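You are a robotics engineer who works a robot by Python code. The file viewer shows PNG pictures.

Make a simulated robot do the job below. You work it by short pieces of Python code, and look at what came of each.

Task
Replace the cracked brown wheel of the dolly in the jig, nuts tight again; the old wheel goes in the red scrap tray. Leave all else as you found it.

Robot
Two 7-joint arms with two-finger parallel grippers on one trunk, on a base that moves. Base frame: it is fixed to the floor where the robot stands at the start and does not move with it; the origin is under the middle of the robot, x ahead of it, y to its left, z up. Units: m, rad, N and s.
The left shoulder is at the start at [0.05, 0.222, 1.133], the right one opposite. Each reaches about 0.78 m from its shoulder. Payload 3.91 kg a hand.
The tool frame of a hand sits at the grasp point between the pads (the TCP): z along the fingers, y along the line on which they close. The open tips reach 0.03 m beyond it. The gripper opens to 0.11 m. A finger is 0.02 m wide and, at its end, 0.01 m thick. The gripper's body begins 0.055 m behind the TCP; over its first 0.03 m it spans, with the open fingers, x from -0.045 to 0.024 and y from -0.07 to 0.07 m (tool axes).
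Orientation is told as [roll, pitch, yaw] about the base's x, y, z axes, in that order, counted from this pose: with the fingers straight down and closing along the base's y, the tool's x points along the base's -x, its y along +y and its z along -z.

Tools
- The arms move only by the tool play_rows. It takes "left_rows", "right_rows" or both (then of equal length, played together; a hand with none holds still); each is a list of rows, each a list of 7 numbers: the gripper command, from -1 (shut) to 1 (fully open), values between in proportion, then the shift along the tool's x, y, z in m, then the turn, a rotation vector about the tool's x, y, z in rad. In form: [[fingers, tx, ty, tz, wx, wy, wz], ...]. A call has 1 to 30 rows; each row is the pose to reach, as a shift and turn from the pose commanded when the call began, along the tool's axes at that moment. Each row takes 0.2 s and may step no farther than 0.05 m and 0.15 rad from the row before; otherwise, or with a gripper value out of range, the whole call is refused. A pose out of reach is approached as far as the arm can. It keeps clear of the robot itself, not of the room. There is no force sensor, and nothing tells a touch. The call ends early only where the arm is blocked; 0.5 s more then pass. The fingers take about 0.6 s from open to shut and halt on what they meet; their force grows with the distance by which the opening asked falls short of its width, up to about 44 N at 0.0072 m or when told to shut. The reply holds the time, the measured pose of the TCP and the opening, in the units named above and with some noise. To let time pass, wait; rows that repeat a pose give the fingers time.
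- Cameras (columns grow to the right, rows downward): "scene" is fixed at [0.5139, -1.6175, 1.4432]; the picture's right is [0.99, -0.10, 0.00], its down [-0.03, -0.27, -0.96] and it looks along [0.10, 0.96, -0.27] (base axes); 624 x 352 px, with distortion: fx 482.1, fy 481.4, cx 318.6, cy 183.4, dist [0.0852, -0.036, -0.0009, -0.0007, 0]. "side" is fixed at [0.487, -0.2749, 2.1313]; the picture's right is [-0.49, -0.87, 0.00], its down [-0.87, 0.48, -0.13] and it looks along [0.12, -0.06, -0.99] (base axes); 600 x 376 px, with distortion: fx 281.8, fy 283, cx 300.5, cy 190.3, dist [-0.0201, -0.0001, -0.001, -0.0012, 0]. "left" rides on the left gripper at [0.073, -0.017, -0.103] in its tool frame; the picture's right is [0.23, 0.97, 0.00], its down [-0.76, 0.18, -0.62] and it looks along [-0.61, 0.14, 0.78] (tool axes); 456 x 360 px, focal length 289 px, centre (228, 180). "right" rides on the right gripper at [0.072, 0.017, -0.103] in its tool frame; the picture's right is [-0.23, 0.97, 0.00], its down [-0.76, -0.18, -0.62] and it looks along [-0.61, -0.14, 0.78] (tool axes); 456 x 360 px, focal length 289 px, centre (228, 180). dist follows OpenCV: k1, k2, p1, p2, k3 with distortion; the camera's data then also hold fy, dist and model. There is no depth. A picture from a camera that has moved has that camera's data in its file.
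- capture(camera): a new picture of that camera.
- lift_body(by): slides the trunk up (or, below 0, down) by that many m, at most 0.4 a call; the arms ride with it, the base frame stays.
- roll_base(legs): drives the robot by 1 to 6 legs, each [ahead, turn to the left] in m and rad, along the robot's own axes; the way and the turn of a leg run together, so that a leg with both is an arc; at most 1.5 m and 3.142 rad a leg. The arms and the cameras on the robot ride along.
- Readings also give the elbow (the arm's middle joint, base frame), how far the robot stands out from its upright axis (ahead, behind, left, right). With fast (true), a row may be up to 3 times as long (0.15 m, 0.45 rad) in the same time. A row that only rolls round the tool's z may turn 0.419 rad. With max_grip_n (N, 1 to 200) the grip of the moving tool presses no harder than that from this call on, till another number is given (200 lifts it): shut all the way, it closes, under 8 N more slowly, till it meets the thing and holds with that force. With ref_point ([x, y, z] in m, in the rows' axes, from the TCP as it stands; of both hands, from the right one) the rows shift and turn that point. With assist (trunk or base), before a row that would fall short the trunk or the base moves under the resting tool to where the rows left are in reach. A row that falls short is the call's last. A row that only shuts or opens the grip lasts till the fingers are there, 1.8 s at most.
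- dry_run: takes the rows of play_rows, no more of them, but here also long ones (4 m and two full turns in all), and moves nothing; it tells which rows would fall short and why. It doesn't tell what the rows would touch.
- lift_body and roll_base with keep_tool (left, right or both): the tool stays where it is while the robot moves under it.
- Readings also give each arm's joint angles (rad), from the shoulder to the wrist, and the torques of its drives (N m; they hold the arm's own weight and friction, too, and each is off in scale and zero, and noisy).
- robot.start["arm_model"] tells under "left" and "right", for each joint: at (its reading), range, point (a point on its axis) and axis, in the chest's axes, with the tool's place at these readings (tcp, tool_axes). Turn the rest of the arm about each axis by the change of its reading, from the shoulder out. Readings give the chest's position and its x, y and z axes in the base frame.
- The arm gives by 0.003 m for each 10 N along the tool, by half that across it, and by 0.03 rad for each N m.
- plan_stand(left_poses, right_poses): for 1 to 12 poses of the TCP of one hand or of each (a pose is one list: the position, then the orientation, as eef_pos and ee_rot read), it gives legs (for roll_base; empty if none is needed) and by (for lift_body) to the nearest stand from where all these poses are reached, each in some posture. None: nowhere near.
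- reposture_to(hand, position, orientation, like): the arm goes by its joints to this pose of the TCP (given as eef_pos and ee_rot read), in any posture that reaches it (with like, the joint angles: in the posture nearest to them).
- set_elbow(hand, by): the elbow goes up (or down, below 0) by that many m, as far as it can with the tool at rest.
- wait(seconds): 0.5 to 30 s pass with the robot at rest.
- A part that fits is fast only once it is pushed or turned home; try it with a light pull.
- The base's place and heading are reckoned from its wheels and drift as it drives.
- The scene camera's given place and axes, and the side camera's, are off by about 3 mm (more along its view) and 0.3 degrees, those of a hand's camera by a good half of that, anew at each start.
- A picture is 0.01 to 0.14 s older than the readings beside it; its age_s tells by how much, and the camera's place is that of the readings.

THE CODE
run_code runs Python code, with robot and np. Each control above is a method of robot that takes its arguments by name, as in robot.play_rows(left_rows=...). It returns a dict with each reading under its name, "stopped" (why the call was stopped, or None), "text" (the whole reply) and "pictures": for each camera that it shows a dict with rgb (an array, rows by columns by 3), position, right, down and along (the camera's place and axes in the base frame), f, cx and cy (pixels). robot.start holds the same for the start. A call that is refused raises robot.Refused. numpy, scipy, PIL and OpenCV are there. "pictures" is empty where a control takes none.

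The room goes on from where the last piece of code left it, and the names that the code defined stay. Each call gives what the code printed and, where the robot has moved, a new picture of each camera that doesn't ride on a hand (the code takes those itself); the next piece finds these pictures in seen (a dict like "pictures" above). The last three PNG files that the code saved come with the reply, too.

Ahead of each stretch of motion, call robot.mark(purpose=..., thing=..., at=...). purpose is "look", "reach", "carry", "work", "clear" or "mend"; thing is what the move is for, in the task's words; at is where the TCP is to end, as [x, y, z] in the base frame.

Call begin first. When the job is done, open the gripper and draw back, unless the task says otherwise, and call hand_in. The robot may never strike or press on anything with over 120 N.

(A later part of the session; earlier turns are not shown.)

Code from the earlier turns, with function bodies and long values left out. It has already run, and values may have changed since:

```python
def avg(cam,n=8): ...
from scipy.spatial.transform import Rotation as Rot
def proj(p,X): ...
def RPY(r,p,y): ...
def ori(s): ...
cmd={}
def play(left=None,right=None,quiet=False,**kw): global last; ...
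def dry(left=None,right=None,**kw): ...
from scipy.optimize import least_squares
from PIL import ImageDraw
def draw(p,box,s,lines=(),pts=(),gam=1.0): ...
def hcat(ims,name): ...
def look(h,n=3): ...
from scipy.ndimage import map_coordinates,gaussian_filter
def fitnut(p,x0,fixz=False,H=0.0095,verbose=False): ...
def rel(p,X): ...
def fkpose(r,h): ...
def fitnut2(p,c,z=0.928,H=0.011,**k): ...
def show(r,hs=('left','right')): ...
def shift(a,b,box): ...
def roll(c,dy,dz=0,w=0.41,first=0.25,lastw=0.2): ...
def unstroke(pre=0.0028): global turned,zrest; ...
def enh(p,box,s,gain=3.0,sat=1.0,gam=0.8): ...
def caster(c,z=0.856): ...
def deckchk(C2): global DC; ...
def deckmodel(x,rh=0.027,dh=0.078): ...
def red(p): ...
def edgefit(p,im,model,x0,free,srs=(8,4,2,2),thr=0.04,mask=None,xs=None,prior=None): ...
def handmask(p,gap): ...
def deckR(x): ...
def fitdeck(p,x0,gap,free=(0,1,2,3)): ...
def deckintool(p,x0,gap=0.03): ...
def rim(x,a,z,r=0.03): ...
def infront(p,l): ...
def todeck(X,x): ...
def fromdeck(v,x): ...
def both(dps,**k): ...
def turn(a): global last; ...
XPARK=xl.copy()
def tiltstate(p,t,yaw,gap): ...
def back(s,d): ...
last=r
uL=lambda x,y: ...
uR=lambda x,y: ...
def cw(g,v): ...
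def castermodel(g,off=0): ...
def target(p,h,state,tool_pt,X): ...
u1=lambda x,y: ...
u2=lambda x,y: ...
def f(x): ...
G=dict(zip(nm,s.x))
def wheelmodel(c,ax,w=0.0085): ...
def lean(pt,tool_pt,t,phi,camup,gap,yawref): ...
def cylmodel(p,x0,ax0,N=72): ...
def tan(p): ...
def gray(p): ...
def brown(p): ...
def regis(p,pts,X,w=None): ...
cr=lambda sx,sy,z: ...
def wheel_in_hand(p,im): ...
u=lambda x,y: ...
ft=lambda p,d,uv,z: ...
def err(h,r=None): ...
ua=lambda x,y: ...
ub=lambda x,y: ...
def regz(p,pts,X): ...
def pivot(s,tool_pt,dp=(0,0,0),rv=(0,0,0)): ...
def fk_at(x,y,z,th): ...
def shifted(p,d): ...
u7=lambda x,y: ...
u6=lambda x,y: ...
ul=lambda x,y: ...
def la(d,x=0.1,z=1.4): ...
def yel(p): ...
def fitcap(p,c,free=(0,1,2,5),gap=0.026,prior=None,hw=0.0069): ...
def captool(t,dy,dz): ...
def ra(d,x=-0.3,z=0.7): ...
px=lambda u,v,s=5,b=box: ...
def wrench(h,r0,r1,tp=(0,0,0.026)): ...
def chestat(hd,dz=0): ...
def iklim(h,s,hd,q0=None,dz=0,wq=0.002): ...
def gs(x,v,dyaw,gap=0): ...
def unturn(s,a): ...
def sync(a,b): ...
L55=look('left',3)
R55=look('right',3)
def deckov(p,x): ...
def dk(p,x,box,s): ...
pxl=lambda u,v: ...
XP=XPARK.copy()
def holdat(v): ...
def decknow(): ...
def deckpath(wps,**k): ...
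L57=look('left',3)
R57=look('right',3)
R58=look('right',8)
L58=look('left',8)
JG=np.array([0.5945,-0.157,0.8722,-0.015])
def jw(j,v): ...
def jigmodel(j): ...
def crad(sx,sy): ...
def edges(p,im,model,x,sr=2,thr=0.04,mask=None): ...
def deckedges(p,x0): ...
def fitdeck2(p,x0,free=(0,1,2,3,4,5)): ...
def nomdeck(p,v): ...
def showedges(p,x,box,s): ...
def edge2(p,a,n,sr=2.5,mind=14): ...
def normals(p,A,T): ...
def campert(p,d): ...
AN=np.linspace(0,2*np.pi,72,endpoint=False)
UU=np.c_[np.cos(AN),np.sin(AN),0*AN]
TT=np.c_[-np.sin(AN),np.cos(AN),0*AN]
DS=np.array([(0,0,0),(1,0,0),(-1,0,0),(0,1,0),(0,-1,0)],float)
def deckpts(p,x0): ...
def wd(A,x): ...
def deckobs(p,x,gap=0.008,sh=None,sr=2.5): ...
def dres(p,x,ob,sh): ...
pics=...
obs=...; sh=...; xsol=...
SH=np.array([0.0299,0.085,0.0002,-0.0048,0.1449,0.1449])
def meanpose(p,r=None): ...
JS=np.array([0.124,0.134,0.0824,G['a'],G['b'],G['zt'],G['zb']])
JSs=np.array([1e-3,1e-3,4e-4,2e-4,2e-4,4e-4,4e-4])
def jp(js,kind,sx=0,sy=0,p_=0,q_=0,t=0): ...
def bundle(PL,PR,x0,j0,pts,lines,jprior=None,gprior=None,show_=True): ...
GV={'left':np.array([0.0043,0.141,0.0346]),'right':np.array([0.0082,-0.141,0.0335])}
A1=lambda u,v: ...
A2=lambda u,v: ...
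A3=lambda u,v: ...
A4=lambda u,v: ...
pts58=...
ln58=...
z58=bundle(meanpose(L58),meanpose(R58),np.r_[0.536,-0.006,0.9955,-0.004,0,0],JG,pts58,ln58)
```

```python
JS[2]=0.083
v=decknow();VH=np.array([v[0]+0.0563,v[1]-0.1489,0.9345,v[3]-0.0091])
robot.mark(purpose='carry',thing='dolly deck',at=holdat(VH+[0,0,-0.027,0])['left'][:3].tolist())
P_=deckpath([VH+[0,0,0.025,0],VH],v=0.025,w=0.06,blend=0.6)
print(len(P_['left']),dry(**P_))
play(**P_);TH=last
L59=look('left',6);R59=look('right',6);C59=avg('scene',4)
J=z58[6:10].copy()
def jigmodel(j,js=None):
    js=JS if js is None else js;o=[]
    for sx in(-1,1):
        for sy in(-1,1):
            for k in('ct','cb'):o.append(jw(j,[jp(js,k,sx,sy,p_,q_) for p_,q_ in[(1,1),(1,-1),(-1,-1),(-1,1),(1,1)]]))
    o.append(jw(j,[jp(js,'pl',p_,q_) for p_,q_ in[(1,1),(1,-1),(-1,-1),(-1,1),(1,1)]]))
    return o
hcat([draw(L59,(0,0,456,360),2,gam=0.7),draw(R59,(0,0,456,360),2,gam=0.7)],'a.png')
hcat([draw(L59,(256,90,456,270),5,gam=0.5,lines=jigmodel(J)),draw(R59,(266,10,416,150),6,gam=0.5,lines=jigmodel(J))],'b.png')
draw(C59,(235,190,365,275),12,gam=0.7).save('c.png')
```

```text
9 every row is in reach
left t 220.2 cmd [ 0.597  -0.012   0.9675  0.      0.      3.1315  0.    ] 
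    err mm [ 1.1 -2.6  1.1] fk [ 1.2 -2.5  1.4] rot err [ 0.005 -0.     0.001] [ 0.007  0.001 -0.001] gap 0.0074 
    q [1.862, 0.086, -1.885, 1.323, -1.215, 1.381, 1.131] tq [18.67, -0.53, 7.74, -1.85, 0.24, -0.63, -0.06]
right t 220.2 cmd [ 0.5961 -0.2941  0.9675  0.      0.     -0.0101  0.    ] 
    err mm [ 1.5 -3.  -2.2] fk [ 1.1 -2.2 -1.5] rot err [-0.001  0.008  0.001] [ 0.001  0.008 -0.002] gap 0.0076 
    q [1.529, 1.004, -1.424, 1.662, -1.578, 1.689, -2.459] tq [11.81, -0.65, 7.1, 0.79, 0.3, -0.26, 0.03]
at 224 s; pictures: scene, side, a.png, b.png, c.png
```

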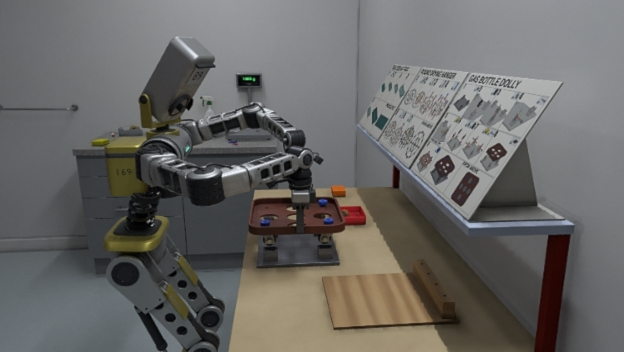

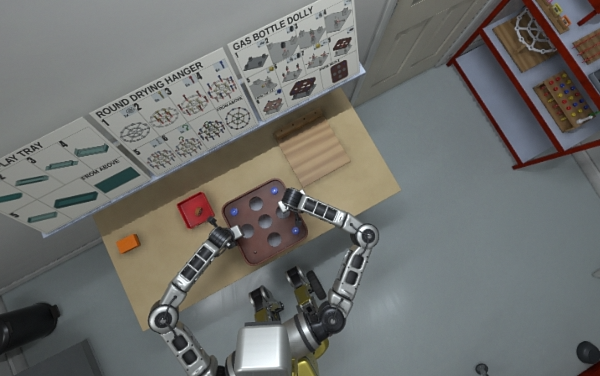

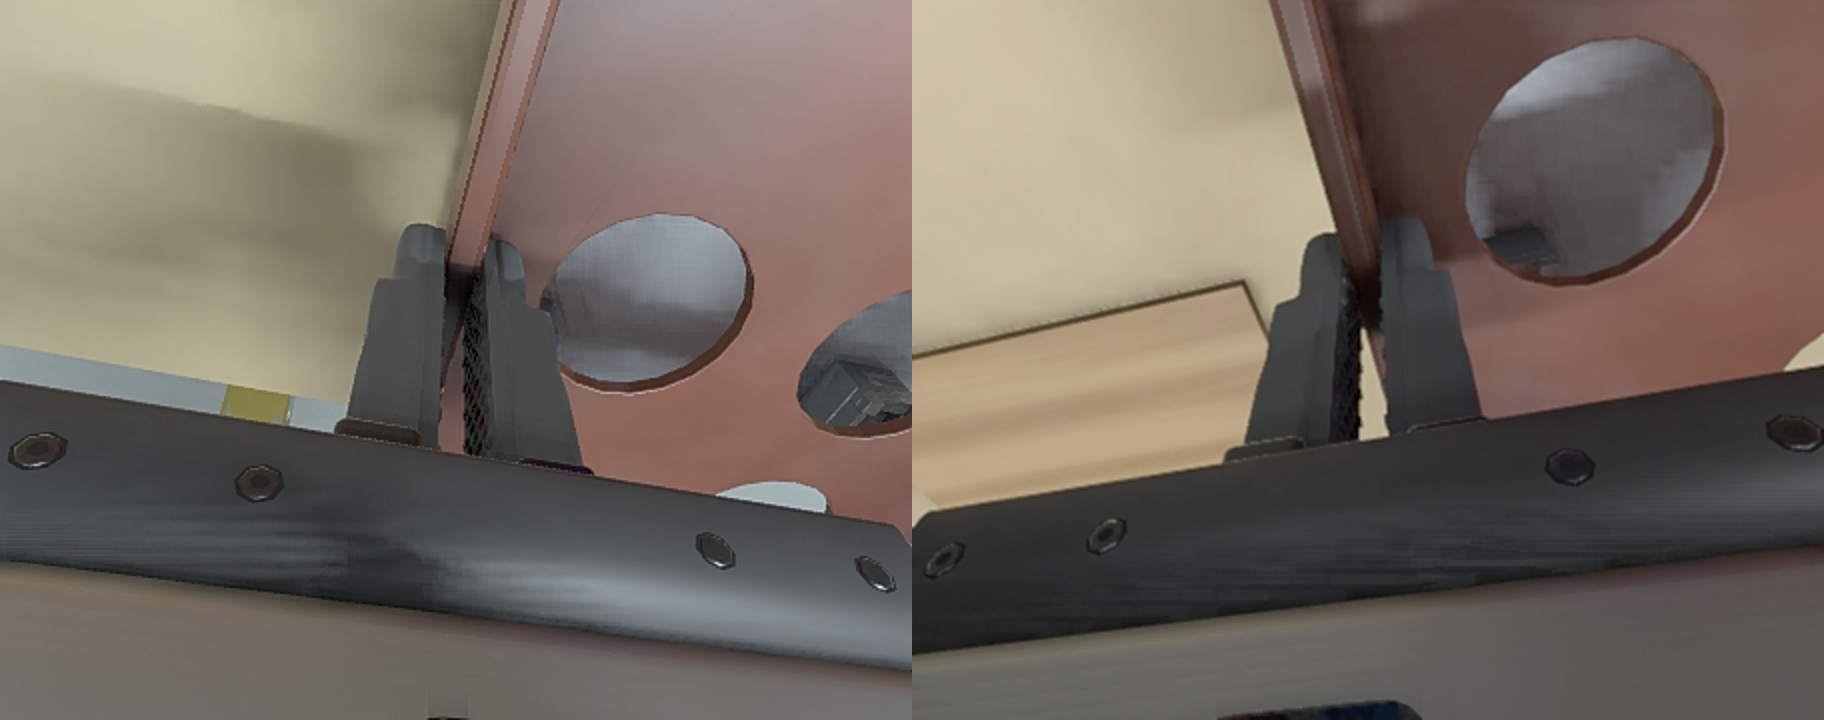

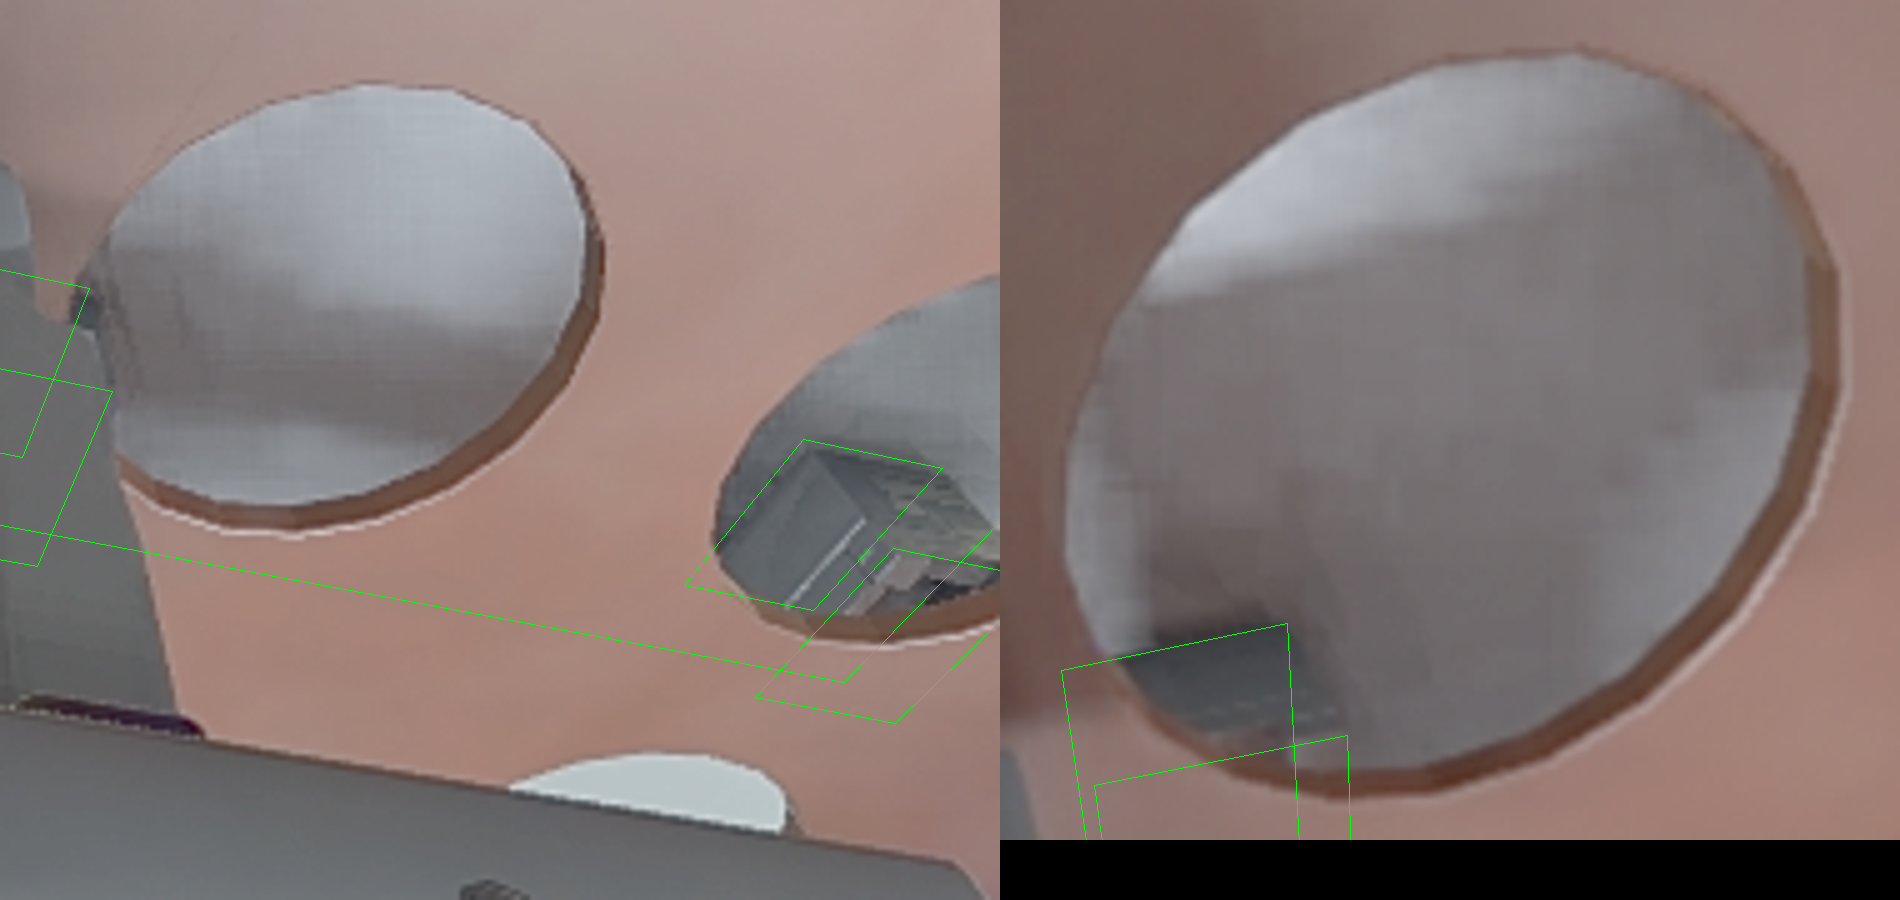

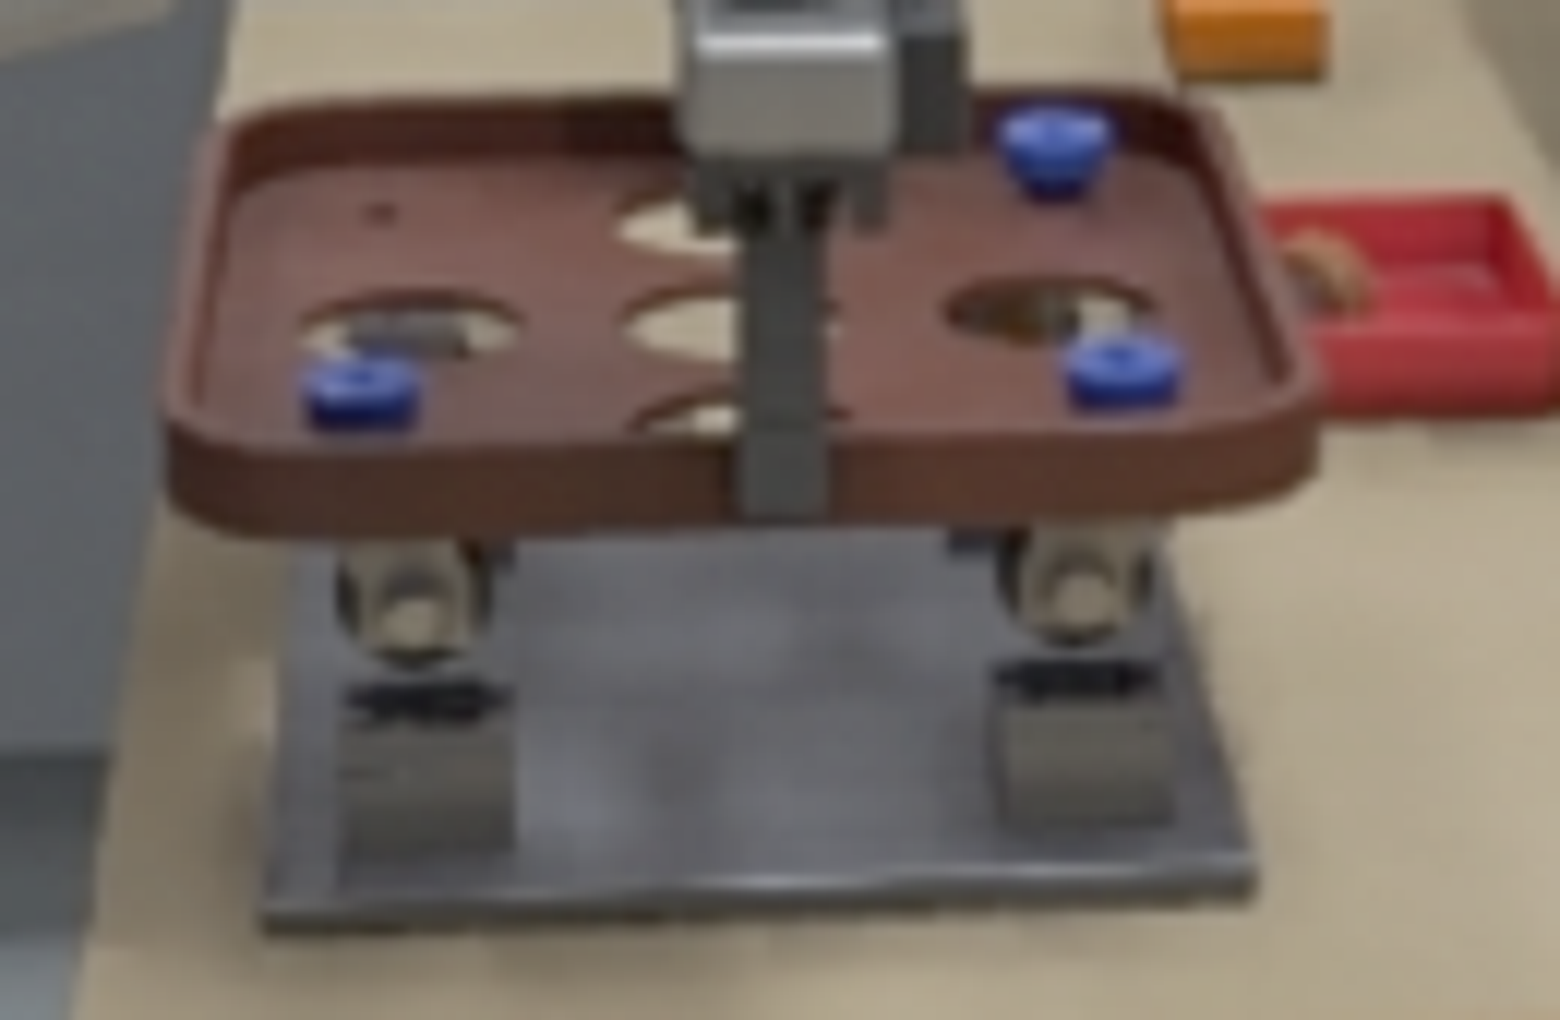

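```python
L59=look('left',12);R59=look('right',12)
def stretch(p,box,s,lines=(),lo=None,hi=None,pts=()):
    q=dict(p);a=p['rgb'].astype(float);c=a[box[1]:box[3],box[0]:box[2]].mean(2)
    lo=np.percentile(c,1) if lo is None else lo;hi=np.percentile(c,90) if hi is None else hi
    q['rgb']=np.clip((a-lo)/(hi-lo)*255,0,255).astype(np.uint8);return draw(q,box,s,lines=lines,pts=pts,gam=0.9)
bl=(396,168,456,222);br=(280,102,340,150)
hcat([stretch(L59,bl,15),stretch(R59,br,15)],'a.png')
hcat([stretch(L59,bl,15,jigmodel(J)) ,stretch(R59,br,15,jigmodel(J))],'b.png')
print(L59['P']-cmd['left'][:3],R59['P']-cmd['right'][:3])
```

```text
[-0.0016 -0.0038  0.0006] [ 0.0004 -0.0025 -0.0013]
at 234 s; pictures: a.png, b.png
```

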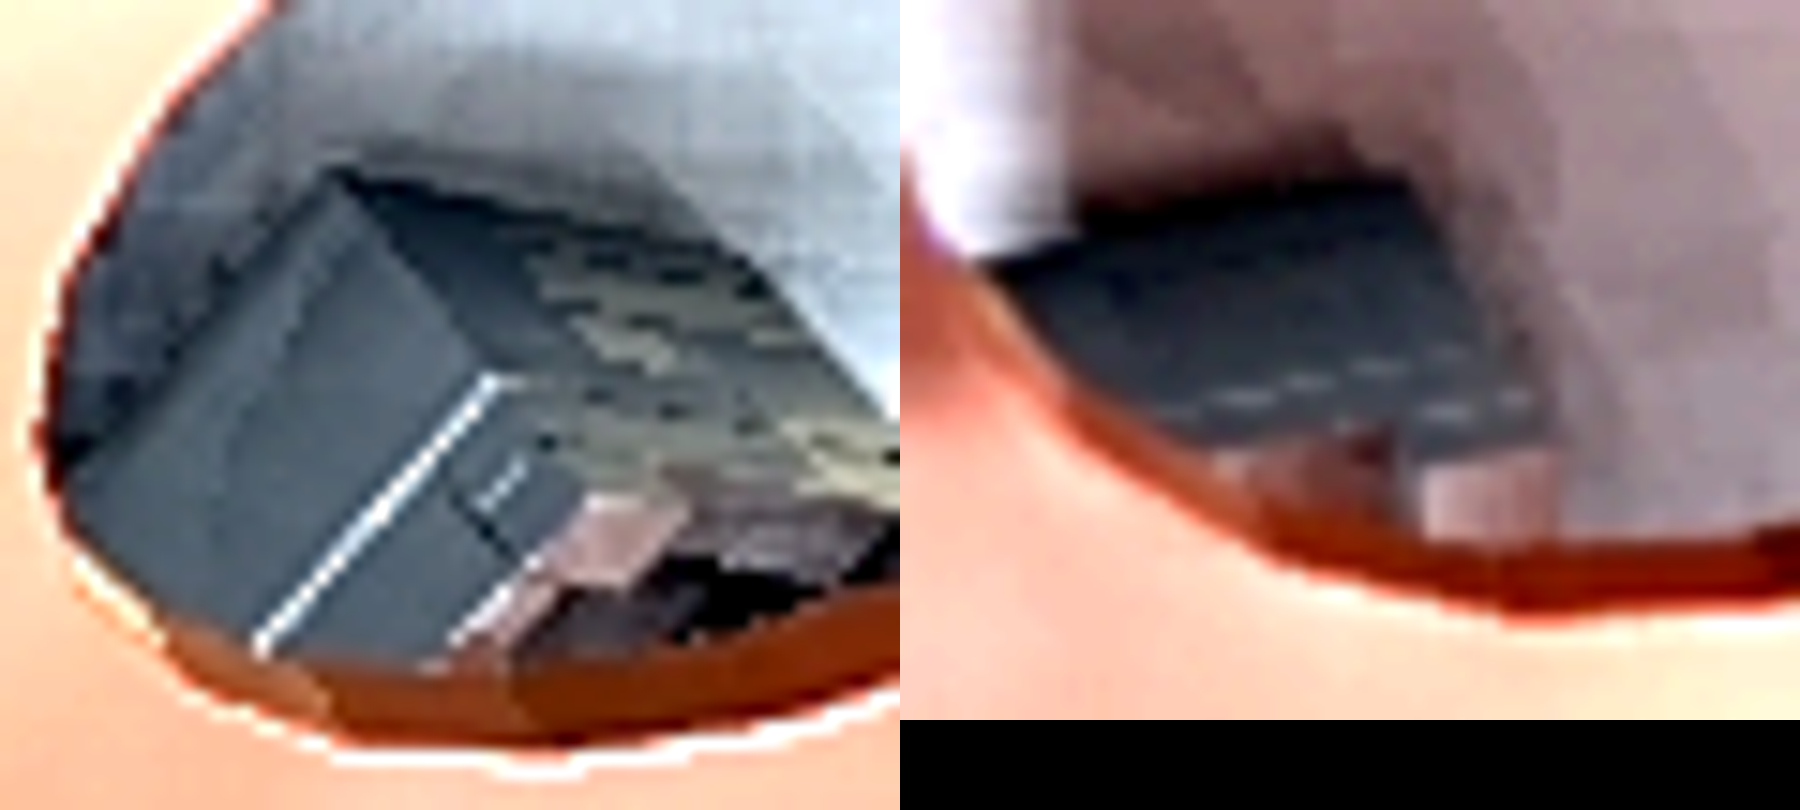

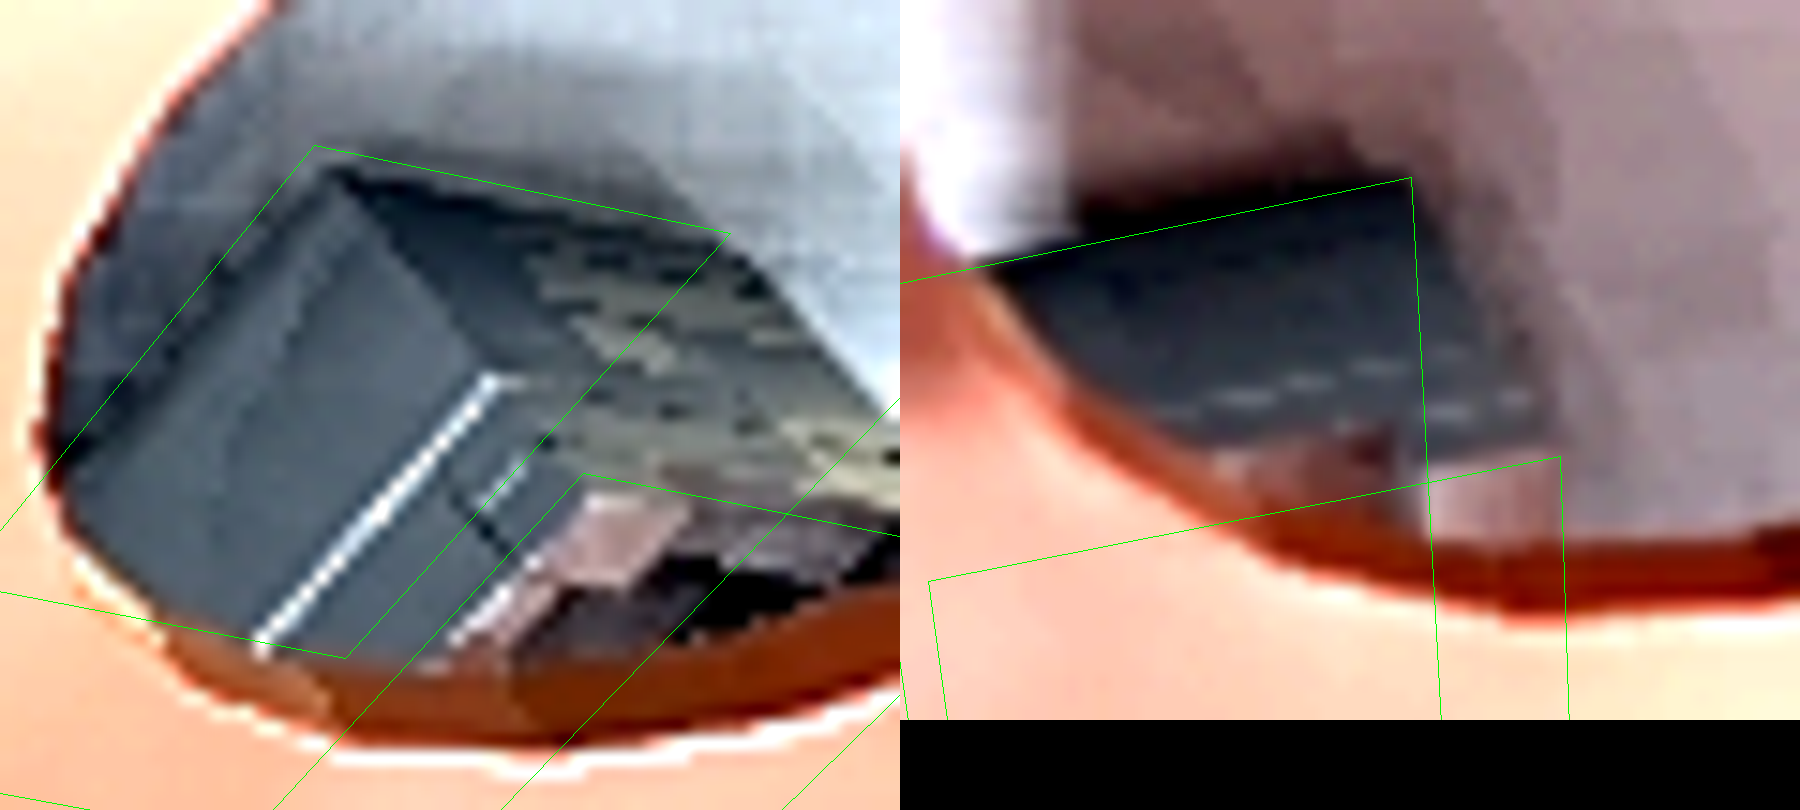

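```python
BL=lambda u,v:np.array(px(u,v,15,bl));BR=lambda u,v:np.array(px(u-900,v,15,br))
pts59=[('left',BL(335,173),.4,('cb',-1,-1,1,1)),('left',BL(742,252),.5,('cb',-1,-1,1,-1)),('left',BL(591,491),.35,('ct',-1,-1,1,1)),('right',BR(1410,175),.4,('cb',1,-1,-1,1)),('right',BR(1556,448),.35,('ct',1,-1,-1,1))]
z59=bundle(meanpose(L59),meanpose(R59),np.r_[0.5915,-0.1555,0.933,-0.013,0,0],J,pts59,[],jprior=np.array([8e-4,8e-4,6e-4,0.002]))
z59b=bundle(meanpose(L59),meanpose(R59),np.r_[0.5915,-0.1555,0.933,-0.013,0,0],J,pts59,[],jprior=np.array([8e-3,8e-3,6e-4,0.02]))
print(decknow())
```

```text
deck [ 0.5909 -0.1554  0.9329 -0.0119  0.0046  0.0025] jig [ 0.5928 -0.1543  0.8729 -0.0129] 
cam [-0.   0.2 -0.5  1.2  0.7 -0.1 -0.2 -0.   0.3  0.2 -0.5 -0.5] 
js [ 0.124   0.134   0.0828  0.0216  0.0166 -0.0071 -0.0404]
gleft [ 0.4 -0.3  0.3  0.2 -0.4 -0.2]
gright [-0.8  0.6 -0.  -0.6 -0.2  0.4]
cam [-0.1  0.3 -0.8  0.6  0.3 -0.  -0.3 -0.1  0.4  0.1 -0.2 -0.2]
js [ 0.   0.  -0.5  0.2 -0.2 -0.5  0.7]
pts [-1.2 -0.8  0.1  0.5  0.2  0.3 -0.1 -0.1 -0.1  0.2]
lines []
jz [0.7]
jp [ 0.4 -0.3 -0.1  0.3]
jig - deck (at the forks) [  2.    0.9 -60.1  -0.9] sd [0.3  0.3  0.44 2.56]
deck [ 0.591  -0.1555  0.9331 -0.0118  0.0045  0.0025] jig [ 0.5924 -0.1546  0.8727 -0.0066] 
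cam [ 0.   0.1 -0.4  0.6  0.5  0.3 -0.  -0.1  0.5  0.4 -0.4 -0.3] 
js [ 0.124   0.134   0.083   0.0216  0.0166 -0.0072 -0.0405]
gleft [ 0.3 -0.3  0.4  0.2 -0.4 -0.2]
gright [-0.8  0.6 -0.  -0.6 -0.2  0.3]
cam [ 0.   0.2 -0.6  0.3  0.3  0.1 -0.  -0.2  0.7  0.2 -0.2 -0.1]
js [ 0.   0.   0.  -0.  -0.3 -0.7  0.6]
pts [-1.  -0.7  0.4  0.3  0.4  0.3 -0.  -0.2 -0.   0.1]
lines []
jz [0.5]
jp [-0.  -0.1 -0.4  0.3]
jig - deck (at the forks) [  1.5   0.7 -60.4   5.2] sd [0.63 0.38 0.56 6.8 ]
[ 0.5913 -0.1537  0.9345 -0.0101]
at 234 s; pictures: none, as the robot has not moved
```

```python
V1=VH+[0.0016,0.0010,0,-0.0005]
robot.mark(purpose='carry',thing='dolly deck',at=holdat(V1+[0,0,-0.027,0])['left'][:3].tolist())
def deckrows(vs):
    H=[holdat(v) for v in vs];return dict(left=[x['left'] for x in H],right=[x['right'] for x in H])
Z=lambda v,z,dx=0,dy=0,dyaw=0:np.array([v[0]+dx*1e-3,v[1]+dy*1e-3,z,v[3]+dyaw*1e-3])
play(**deckrows([Z(V1,0.9335),Z(V1,0.931),Z(V1,0.928),Z(V1,0.926)]))
print(wrench('left',TH,last,(0,0,0.02)),wrench('right',TH,last,(0,0,0.02)))
L60=look('left',8);R60=look('right',8);C60=avg('scene',4)
hcat([stretch(L60,bl,15),stretch(R60,br,15)],'a.png')
draw(C60,(235,190,365,275),12,gam=0.7).save('c.png')
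```

```text
left t 236.1 cmd [ 0.5987 -0.011   0.959   0.      0.      3.131   0.    ] 
    err mm [ 1.2 -2.3  0.6] fk [ 1.7 -1.7  1.3] rot err [ 0.002 -0.003 -0.004] [ 0.002 -0.003 -0.005] gap 0.0073 
    q [1.847, 0.091, -1.894, 1.326, -1.229, 1.361, 1.124] tq [18.91, 0.8, 7.05, -2.05, -0.09, -0.21, -0.06]
right t 236.1 cmd [ 0.5977 -0.2931  0.959   0.      0.     -0.0106  0.    ] 
    err mm [ 0.  -3.1 -0.6] fk [ 0.9 -0.9 -0.3] rot err [-0.004  0.006 -0.005] [-0.002  0.004 -0.005] gap 0.0076 
    q [1.515, 0.998, -1.429, 1.663, -1.592, 1.672, -2.45] tq [12.46, 0.66, 7.17, 0.7, 0.26, 0.21, -0.05]
(array([0.6, 2.5, 0.2]), array([ 0. ,  0.3,  0. ,  0.2, -0. , -0. , -0. ])) (array([-1.7, -1.7,  1.9]), array([ 0.2,  0.4, -0.1,  0. ,  0. , -0. , -0.1]))
at 242 s; pictures: scene, side, a.png, c.png
```

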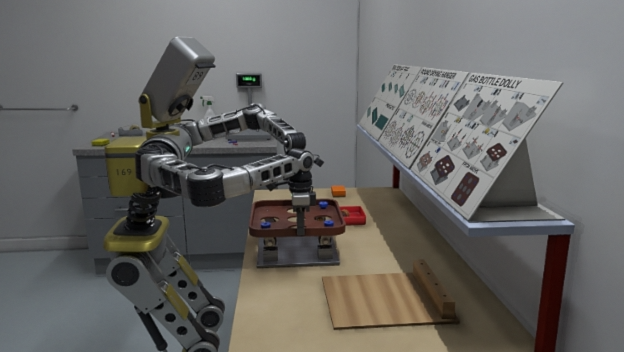

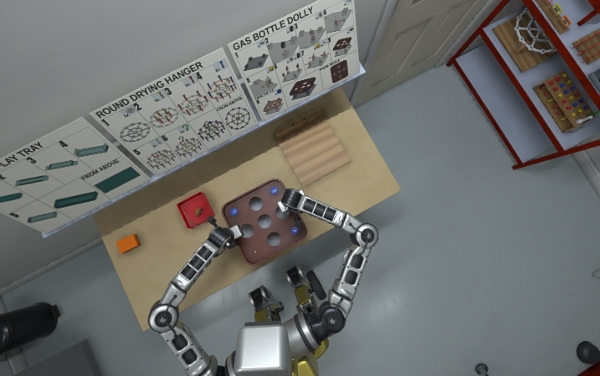

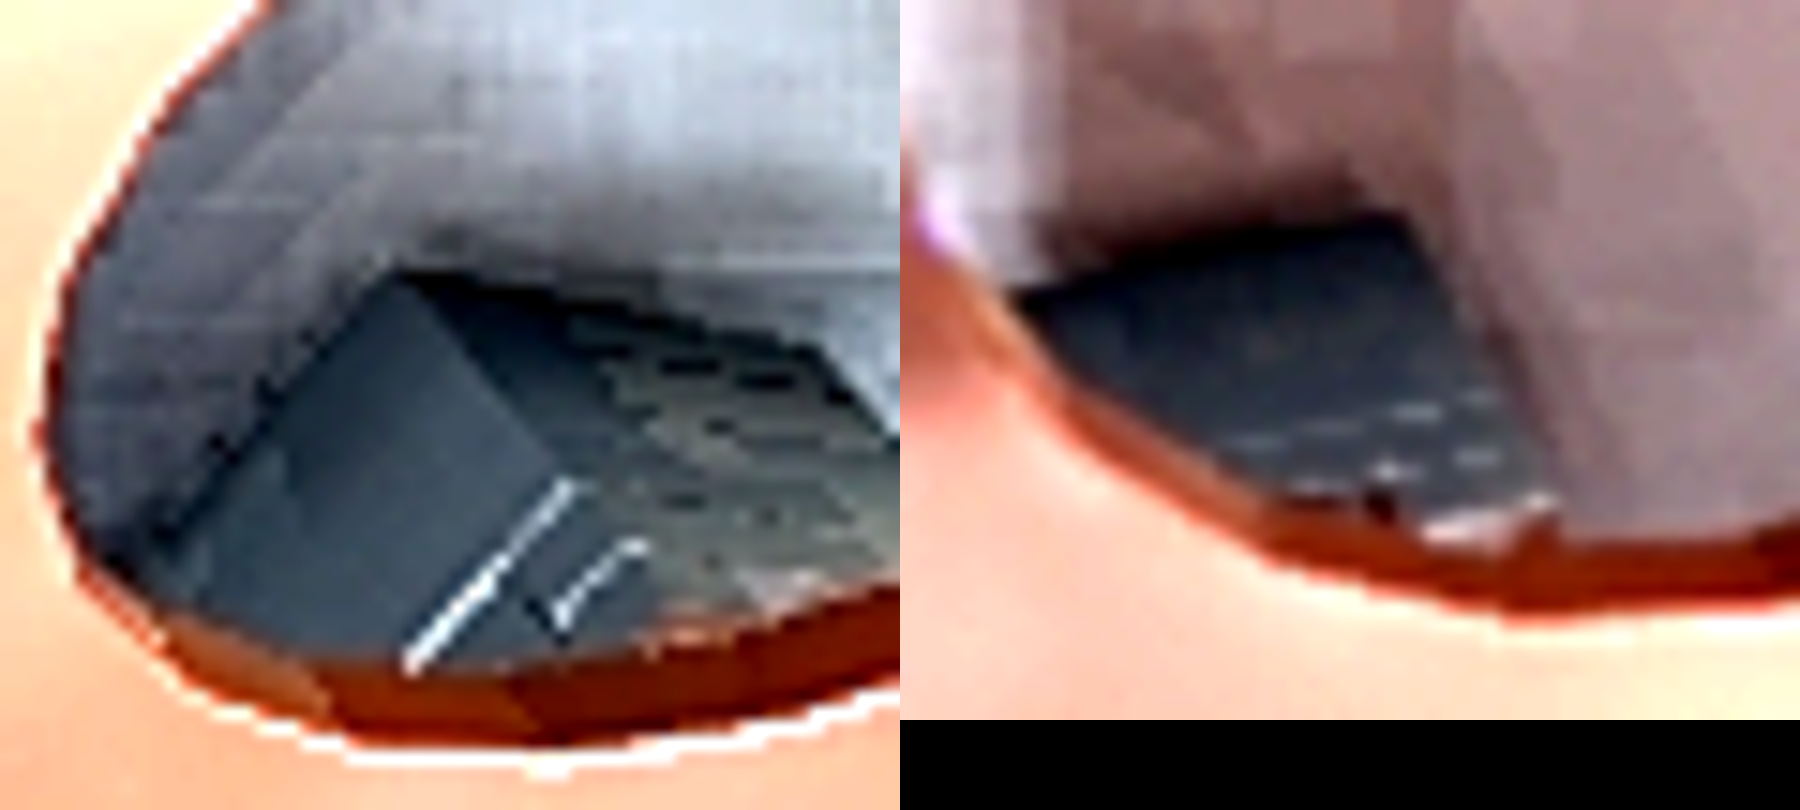

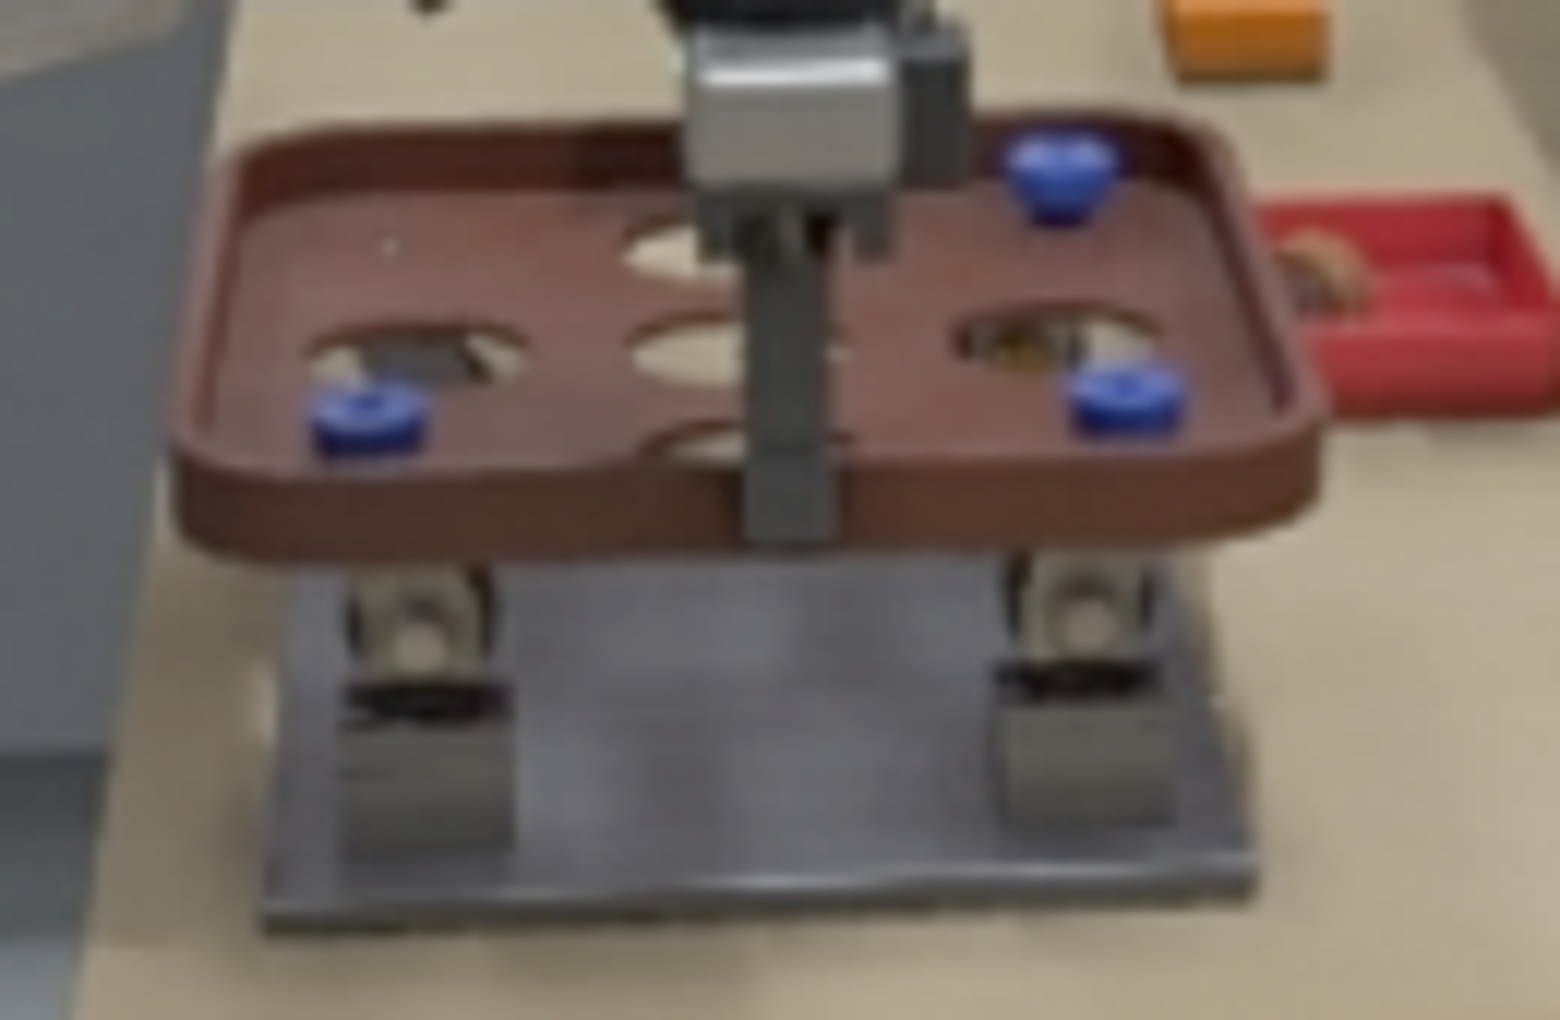

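```python
pts60=[('left',BL(401,268),.4,('cb',-1,-1,1,1)),('left',BL(815,347),.5,('cb',-1,-1,1,-1)),('right',BR(1403,211),.4,('cb',1,-1,-1,1)),('right',BR(1556,494),.35,('ct',1,-1,-1,1))]
z60=bundle(meanpose(L60),meanpose(R60),np.r_[0.5925,-0.1545,0.9245,-0.013,0,0],J,pts60,[],jprior=np.array([8e-4,8e-4,6e-4,0.002]))
z60b=bundle(meanpose(L60),meanpose(R60),np.r_[0.5925,-0.1545,0.9245,-0.013,0,0],J,pts60,[],jprior=np.array([8e-3,8e-3,6e-4,0.02]))
print(decknow())
for nm,b in [('FL',(318,198,332,212)),('NRnut',(258,218,274,230)),('FRnut',(321,216,336,229)),('NRwheel',(262,236,278,246)),('jig',(255,260,345,272))]: print(nm,shift(C59,C60,b))
```

```text
deck [ 0.5927 -0.1535  0.9249 -0.0162  0.0016 -0.0002] jig [ 0.5926 -0.1547  0.8728 -0.0132] 
cam [ 0.1  0.3 -0.5  1.8  0.8  0.3 -0.2  0.2  0.3 -0.  -0.7 -0.3] 
js [ 0.124   0.134   0.0828  0.0216  0.0166 -0.0071 -0.0405]
gleft [ 0.3 -0.3  0.3  0.2 -0.4 -0.3]
gright [-0.9  0.6 -0.  -0.7 -0.2  0.6]
cam [ 0.2  0.4 -0.7  0.9  0.4  0.1 -0.3  0.3  0.4 -0.  -0.4 -0.2]
js [ 0.   0.  -0.5  0.2 -0.4 -0.4  0.5]
pts [-0.7 -0.4  0.2  0.5  0.4 -0.7 -0.3  0.7]
lines []
jz [0.6]
jp [ 0.1 -0.9 -0.2  0.2]
jig - deck (at the forks) [ -0.1  -1.3 -52.1   3. ] sd [0.34 0.31 0.47 2.53]
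deck [ 0.5927 -0.1538  0.925  -0.0161  0.0014 -0.0001] jig [ 0.5921 -0.1553  0.8727 -0.0074] 
cam [ 0.1  0.1 -0.4  1.1  0.8  0.5 -0.1 -0.   0.5 -0.1 -0.5 -0.3] 
js [ 0.124   0.134   0.083   0.0216  0.0166 -0.0071 -0.0406]
gleft [ 0.2 -0.3  0.4  0.1 -0.4 -0.3]
gright [-0.8  0.6 -0.  -0.7 -0.2  0.6]
cam [ 0.2  0.1 -0.6  0.6  0.4  0.2 -0.2 -0.1  0.7 -0.  -0.3 -0.1]
js [ 0.   0.  -0.1  0.  -0.4 -0.3  0.3]
pts [-0.5 -0.2  0.5  0.3  0.4 -0.8 -0.3  0.7]
lines []
jz [0.5]
jp [-0.1 -0.2 -0.4  0.3]
jig - deck (at the forks) [ -0.6  -1.6 -52.3   8.7] sd [0.7  0.4  0.56 7.04]
[ 0.5929 -0.1527  0.926  -0.0106]
FL [0.42 2.17]
NRnut [0.6  2.25]
FRnut [0.4  2.16]
NRwheel [0.52 2.15]
jig [ 0.12 -0.01]
at 242 s; pictures: none, as the robot has not moved
```

```python
V2=Z(V1,0.9185,0,-0.7,2)
play(**deckrows([Z(V2,0.9235),Z(V2,0.9205),V2]))
T2=last
print(wrench('left',TH,last,(0,0,0.02)),wrench('right',TH,last,(0,0,0.02)))
L61=look('left',8);R61=look('right',8);C61=avg('scene',6)
hcat([stretch(L61,bl,15),stretch(R61,br,15)],'a.png')
draw(C61,(235,190,365,275),12,gam=0.7).save('c.png')
```

```text
left t 246.2 cmd [ 0.5984 -0.0117  0.9515  0.      0.      3.133   0.    ] 
    err mm [ 1.  -1.2  1.1] fk [ 1.7 -1.9  0.6] rot err [-0.    -0.006 -0.004] [-0.    -0.006 -0.005] gap 0.0073 
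    q [1.834, 0.089, -1.902, 1.33, -1.241, 1.344, 1.133] tq [18.27, 1.46, 6.74, -2.18, -0.16, -0.24, 0.08]
right t 246.2 cmd [ 0.5979 -0.2937  0.9515  0.      0.     -0.0086  0.    ] 
    err mm [ 1.5 -2.5 -1.5] fk [ 0.7 -1.7 -1.2] rot err [-0.002  0.005 -0.005] [-0.002  0.004 -0.006] gap 0.0076 
    q [1.499, 1.002, -1.435, 1.663, -1.602, 1.653, -2.456] tq [11.82, 0.84, 6.62, 0.6, 0.1, 0.33, 0.05]
(array([ 1.1,  2.7, -0.9]), array([-0.2,  0.8,  0.1,  0.1,  0. , -0. ,  0.1])) (array([-1.7, -2.6,  0.4]), array([ 0.2,  0.3, -0.1,  0.1,  0. , -0. ,  0. ]))
at 254 s; pictures: scene, side, a.png, c.png
```

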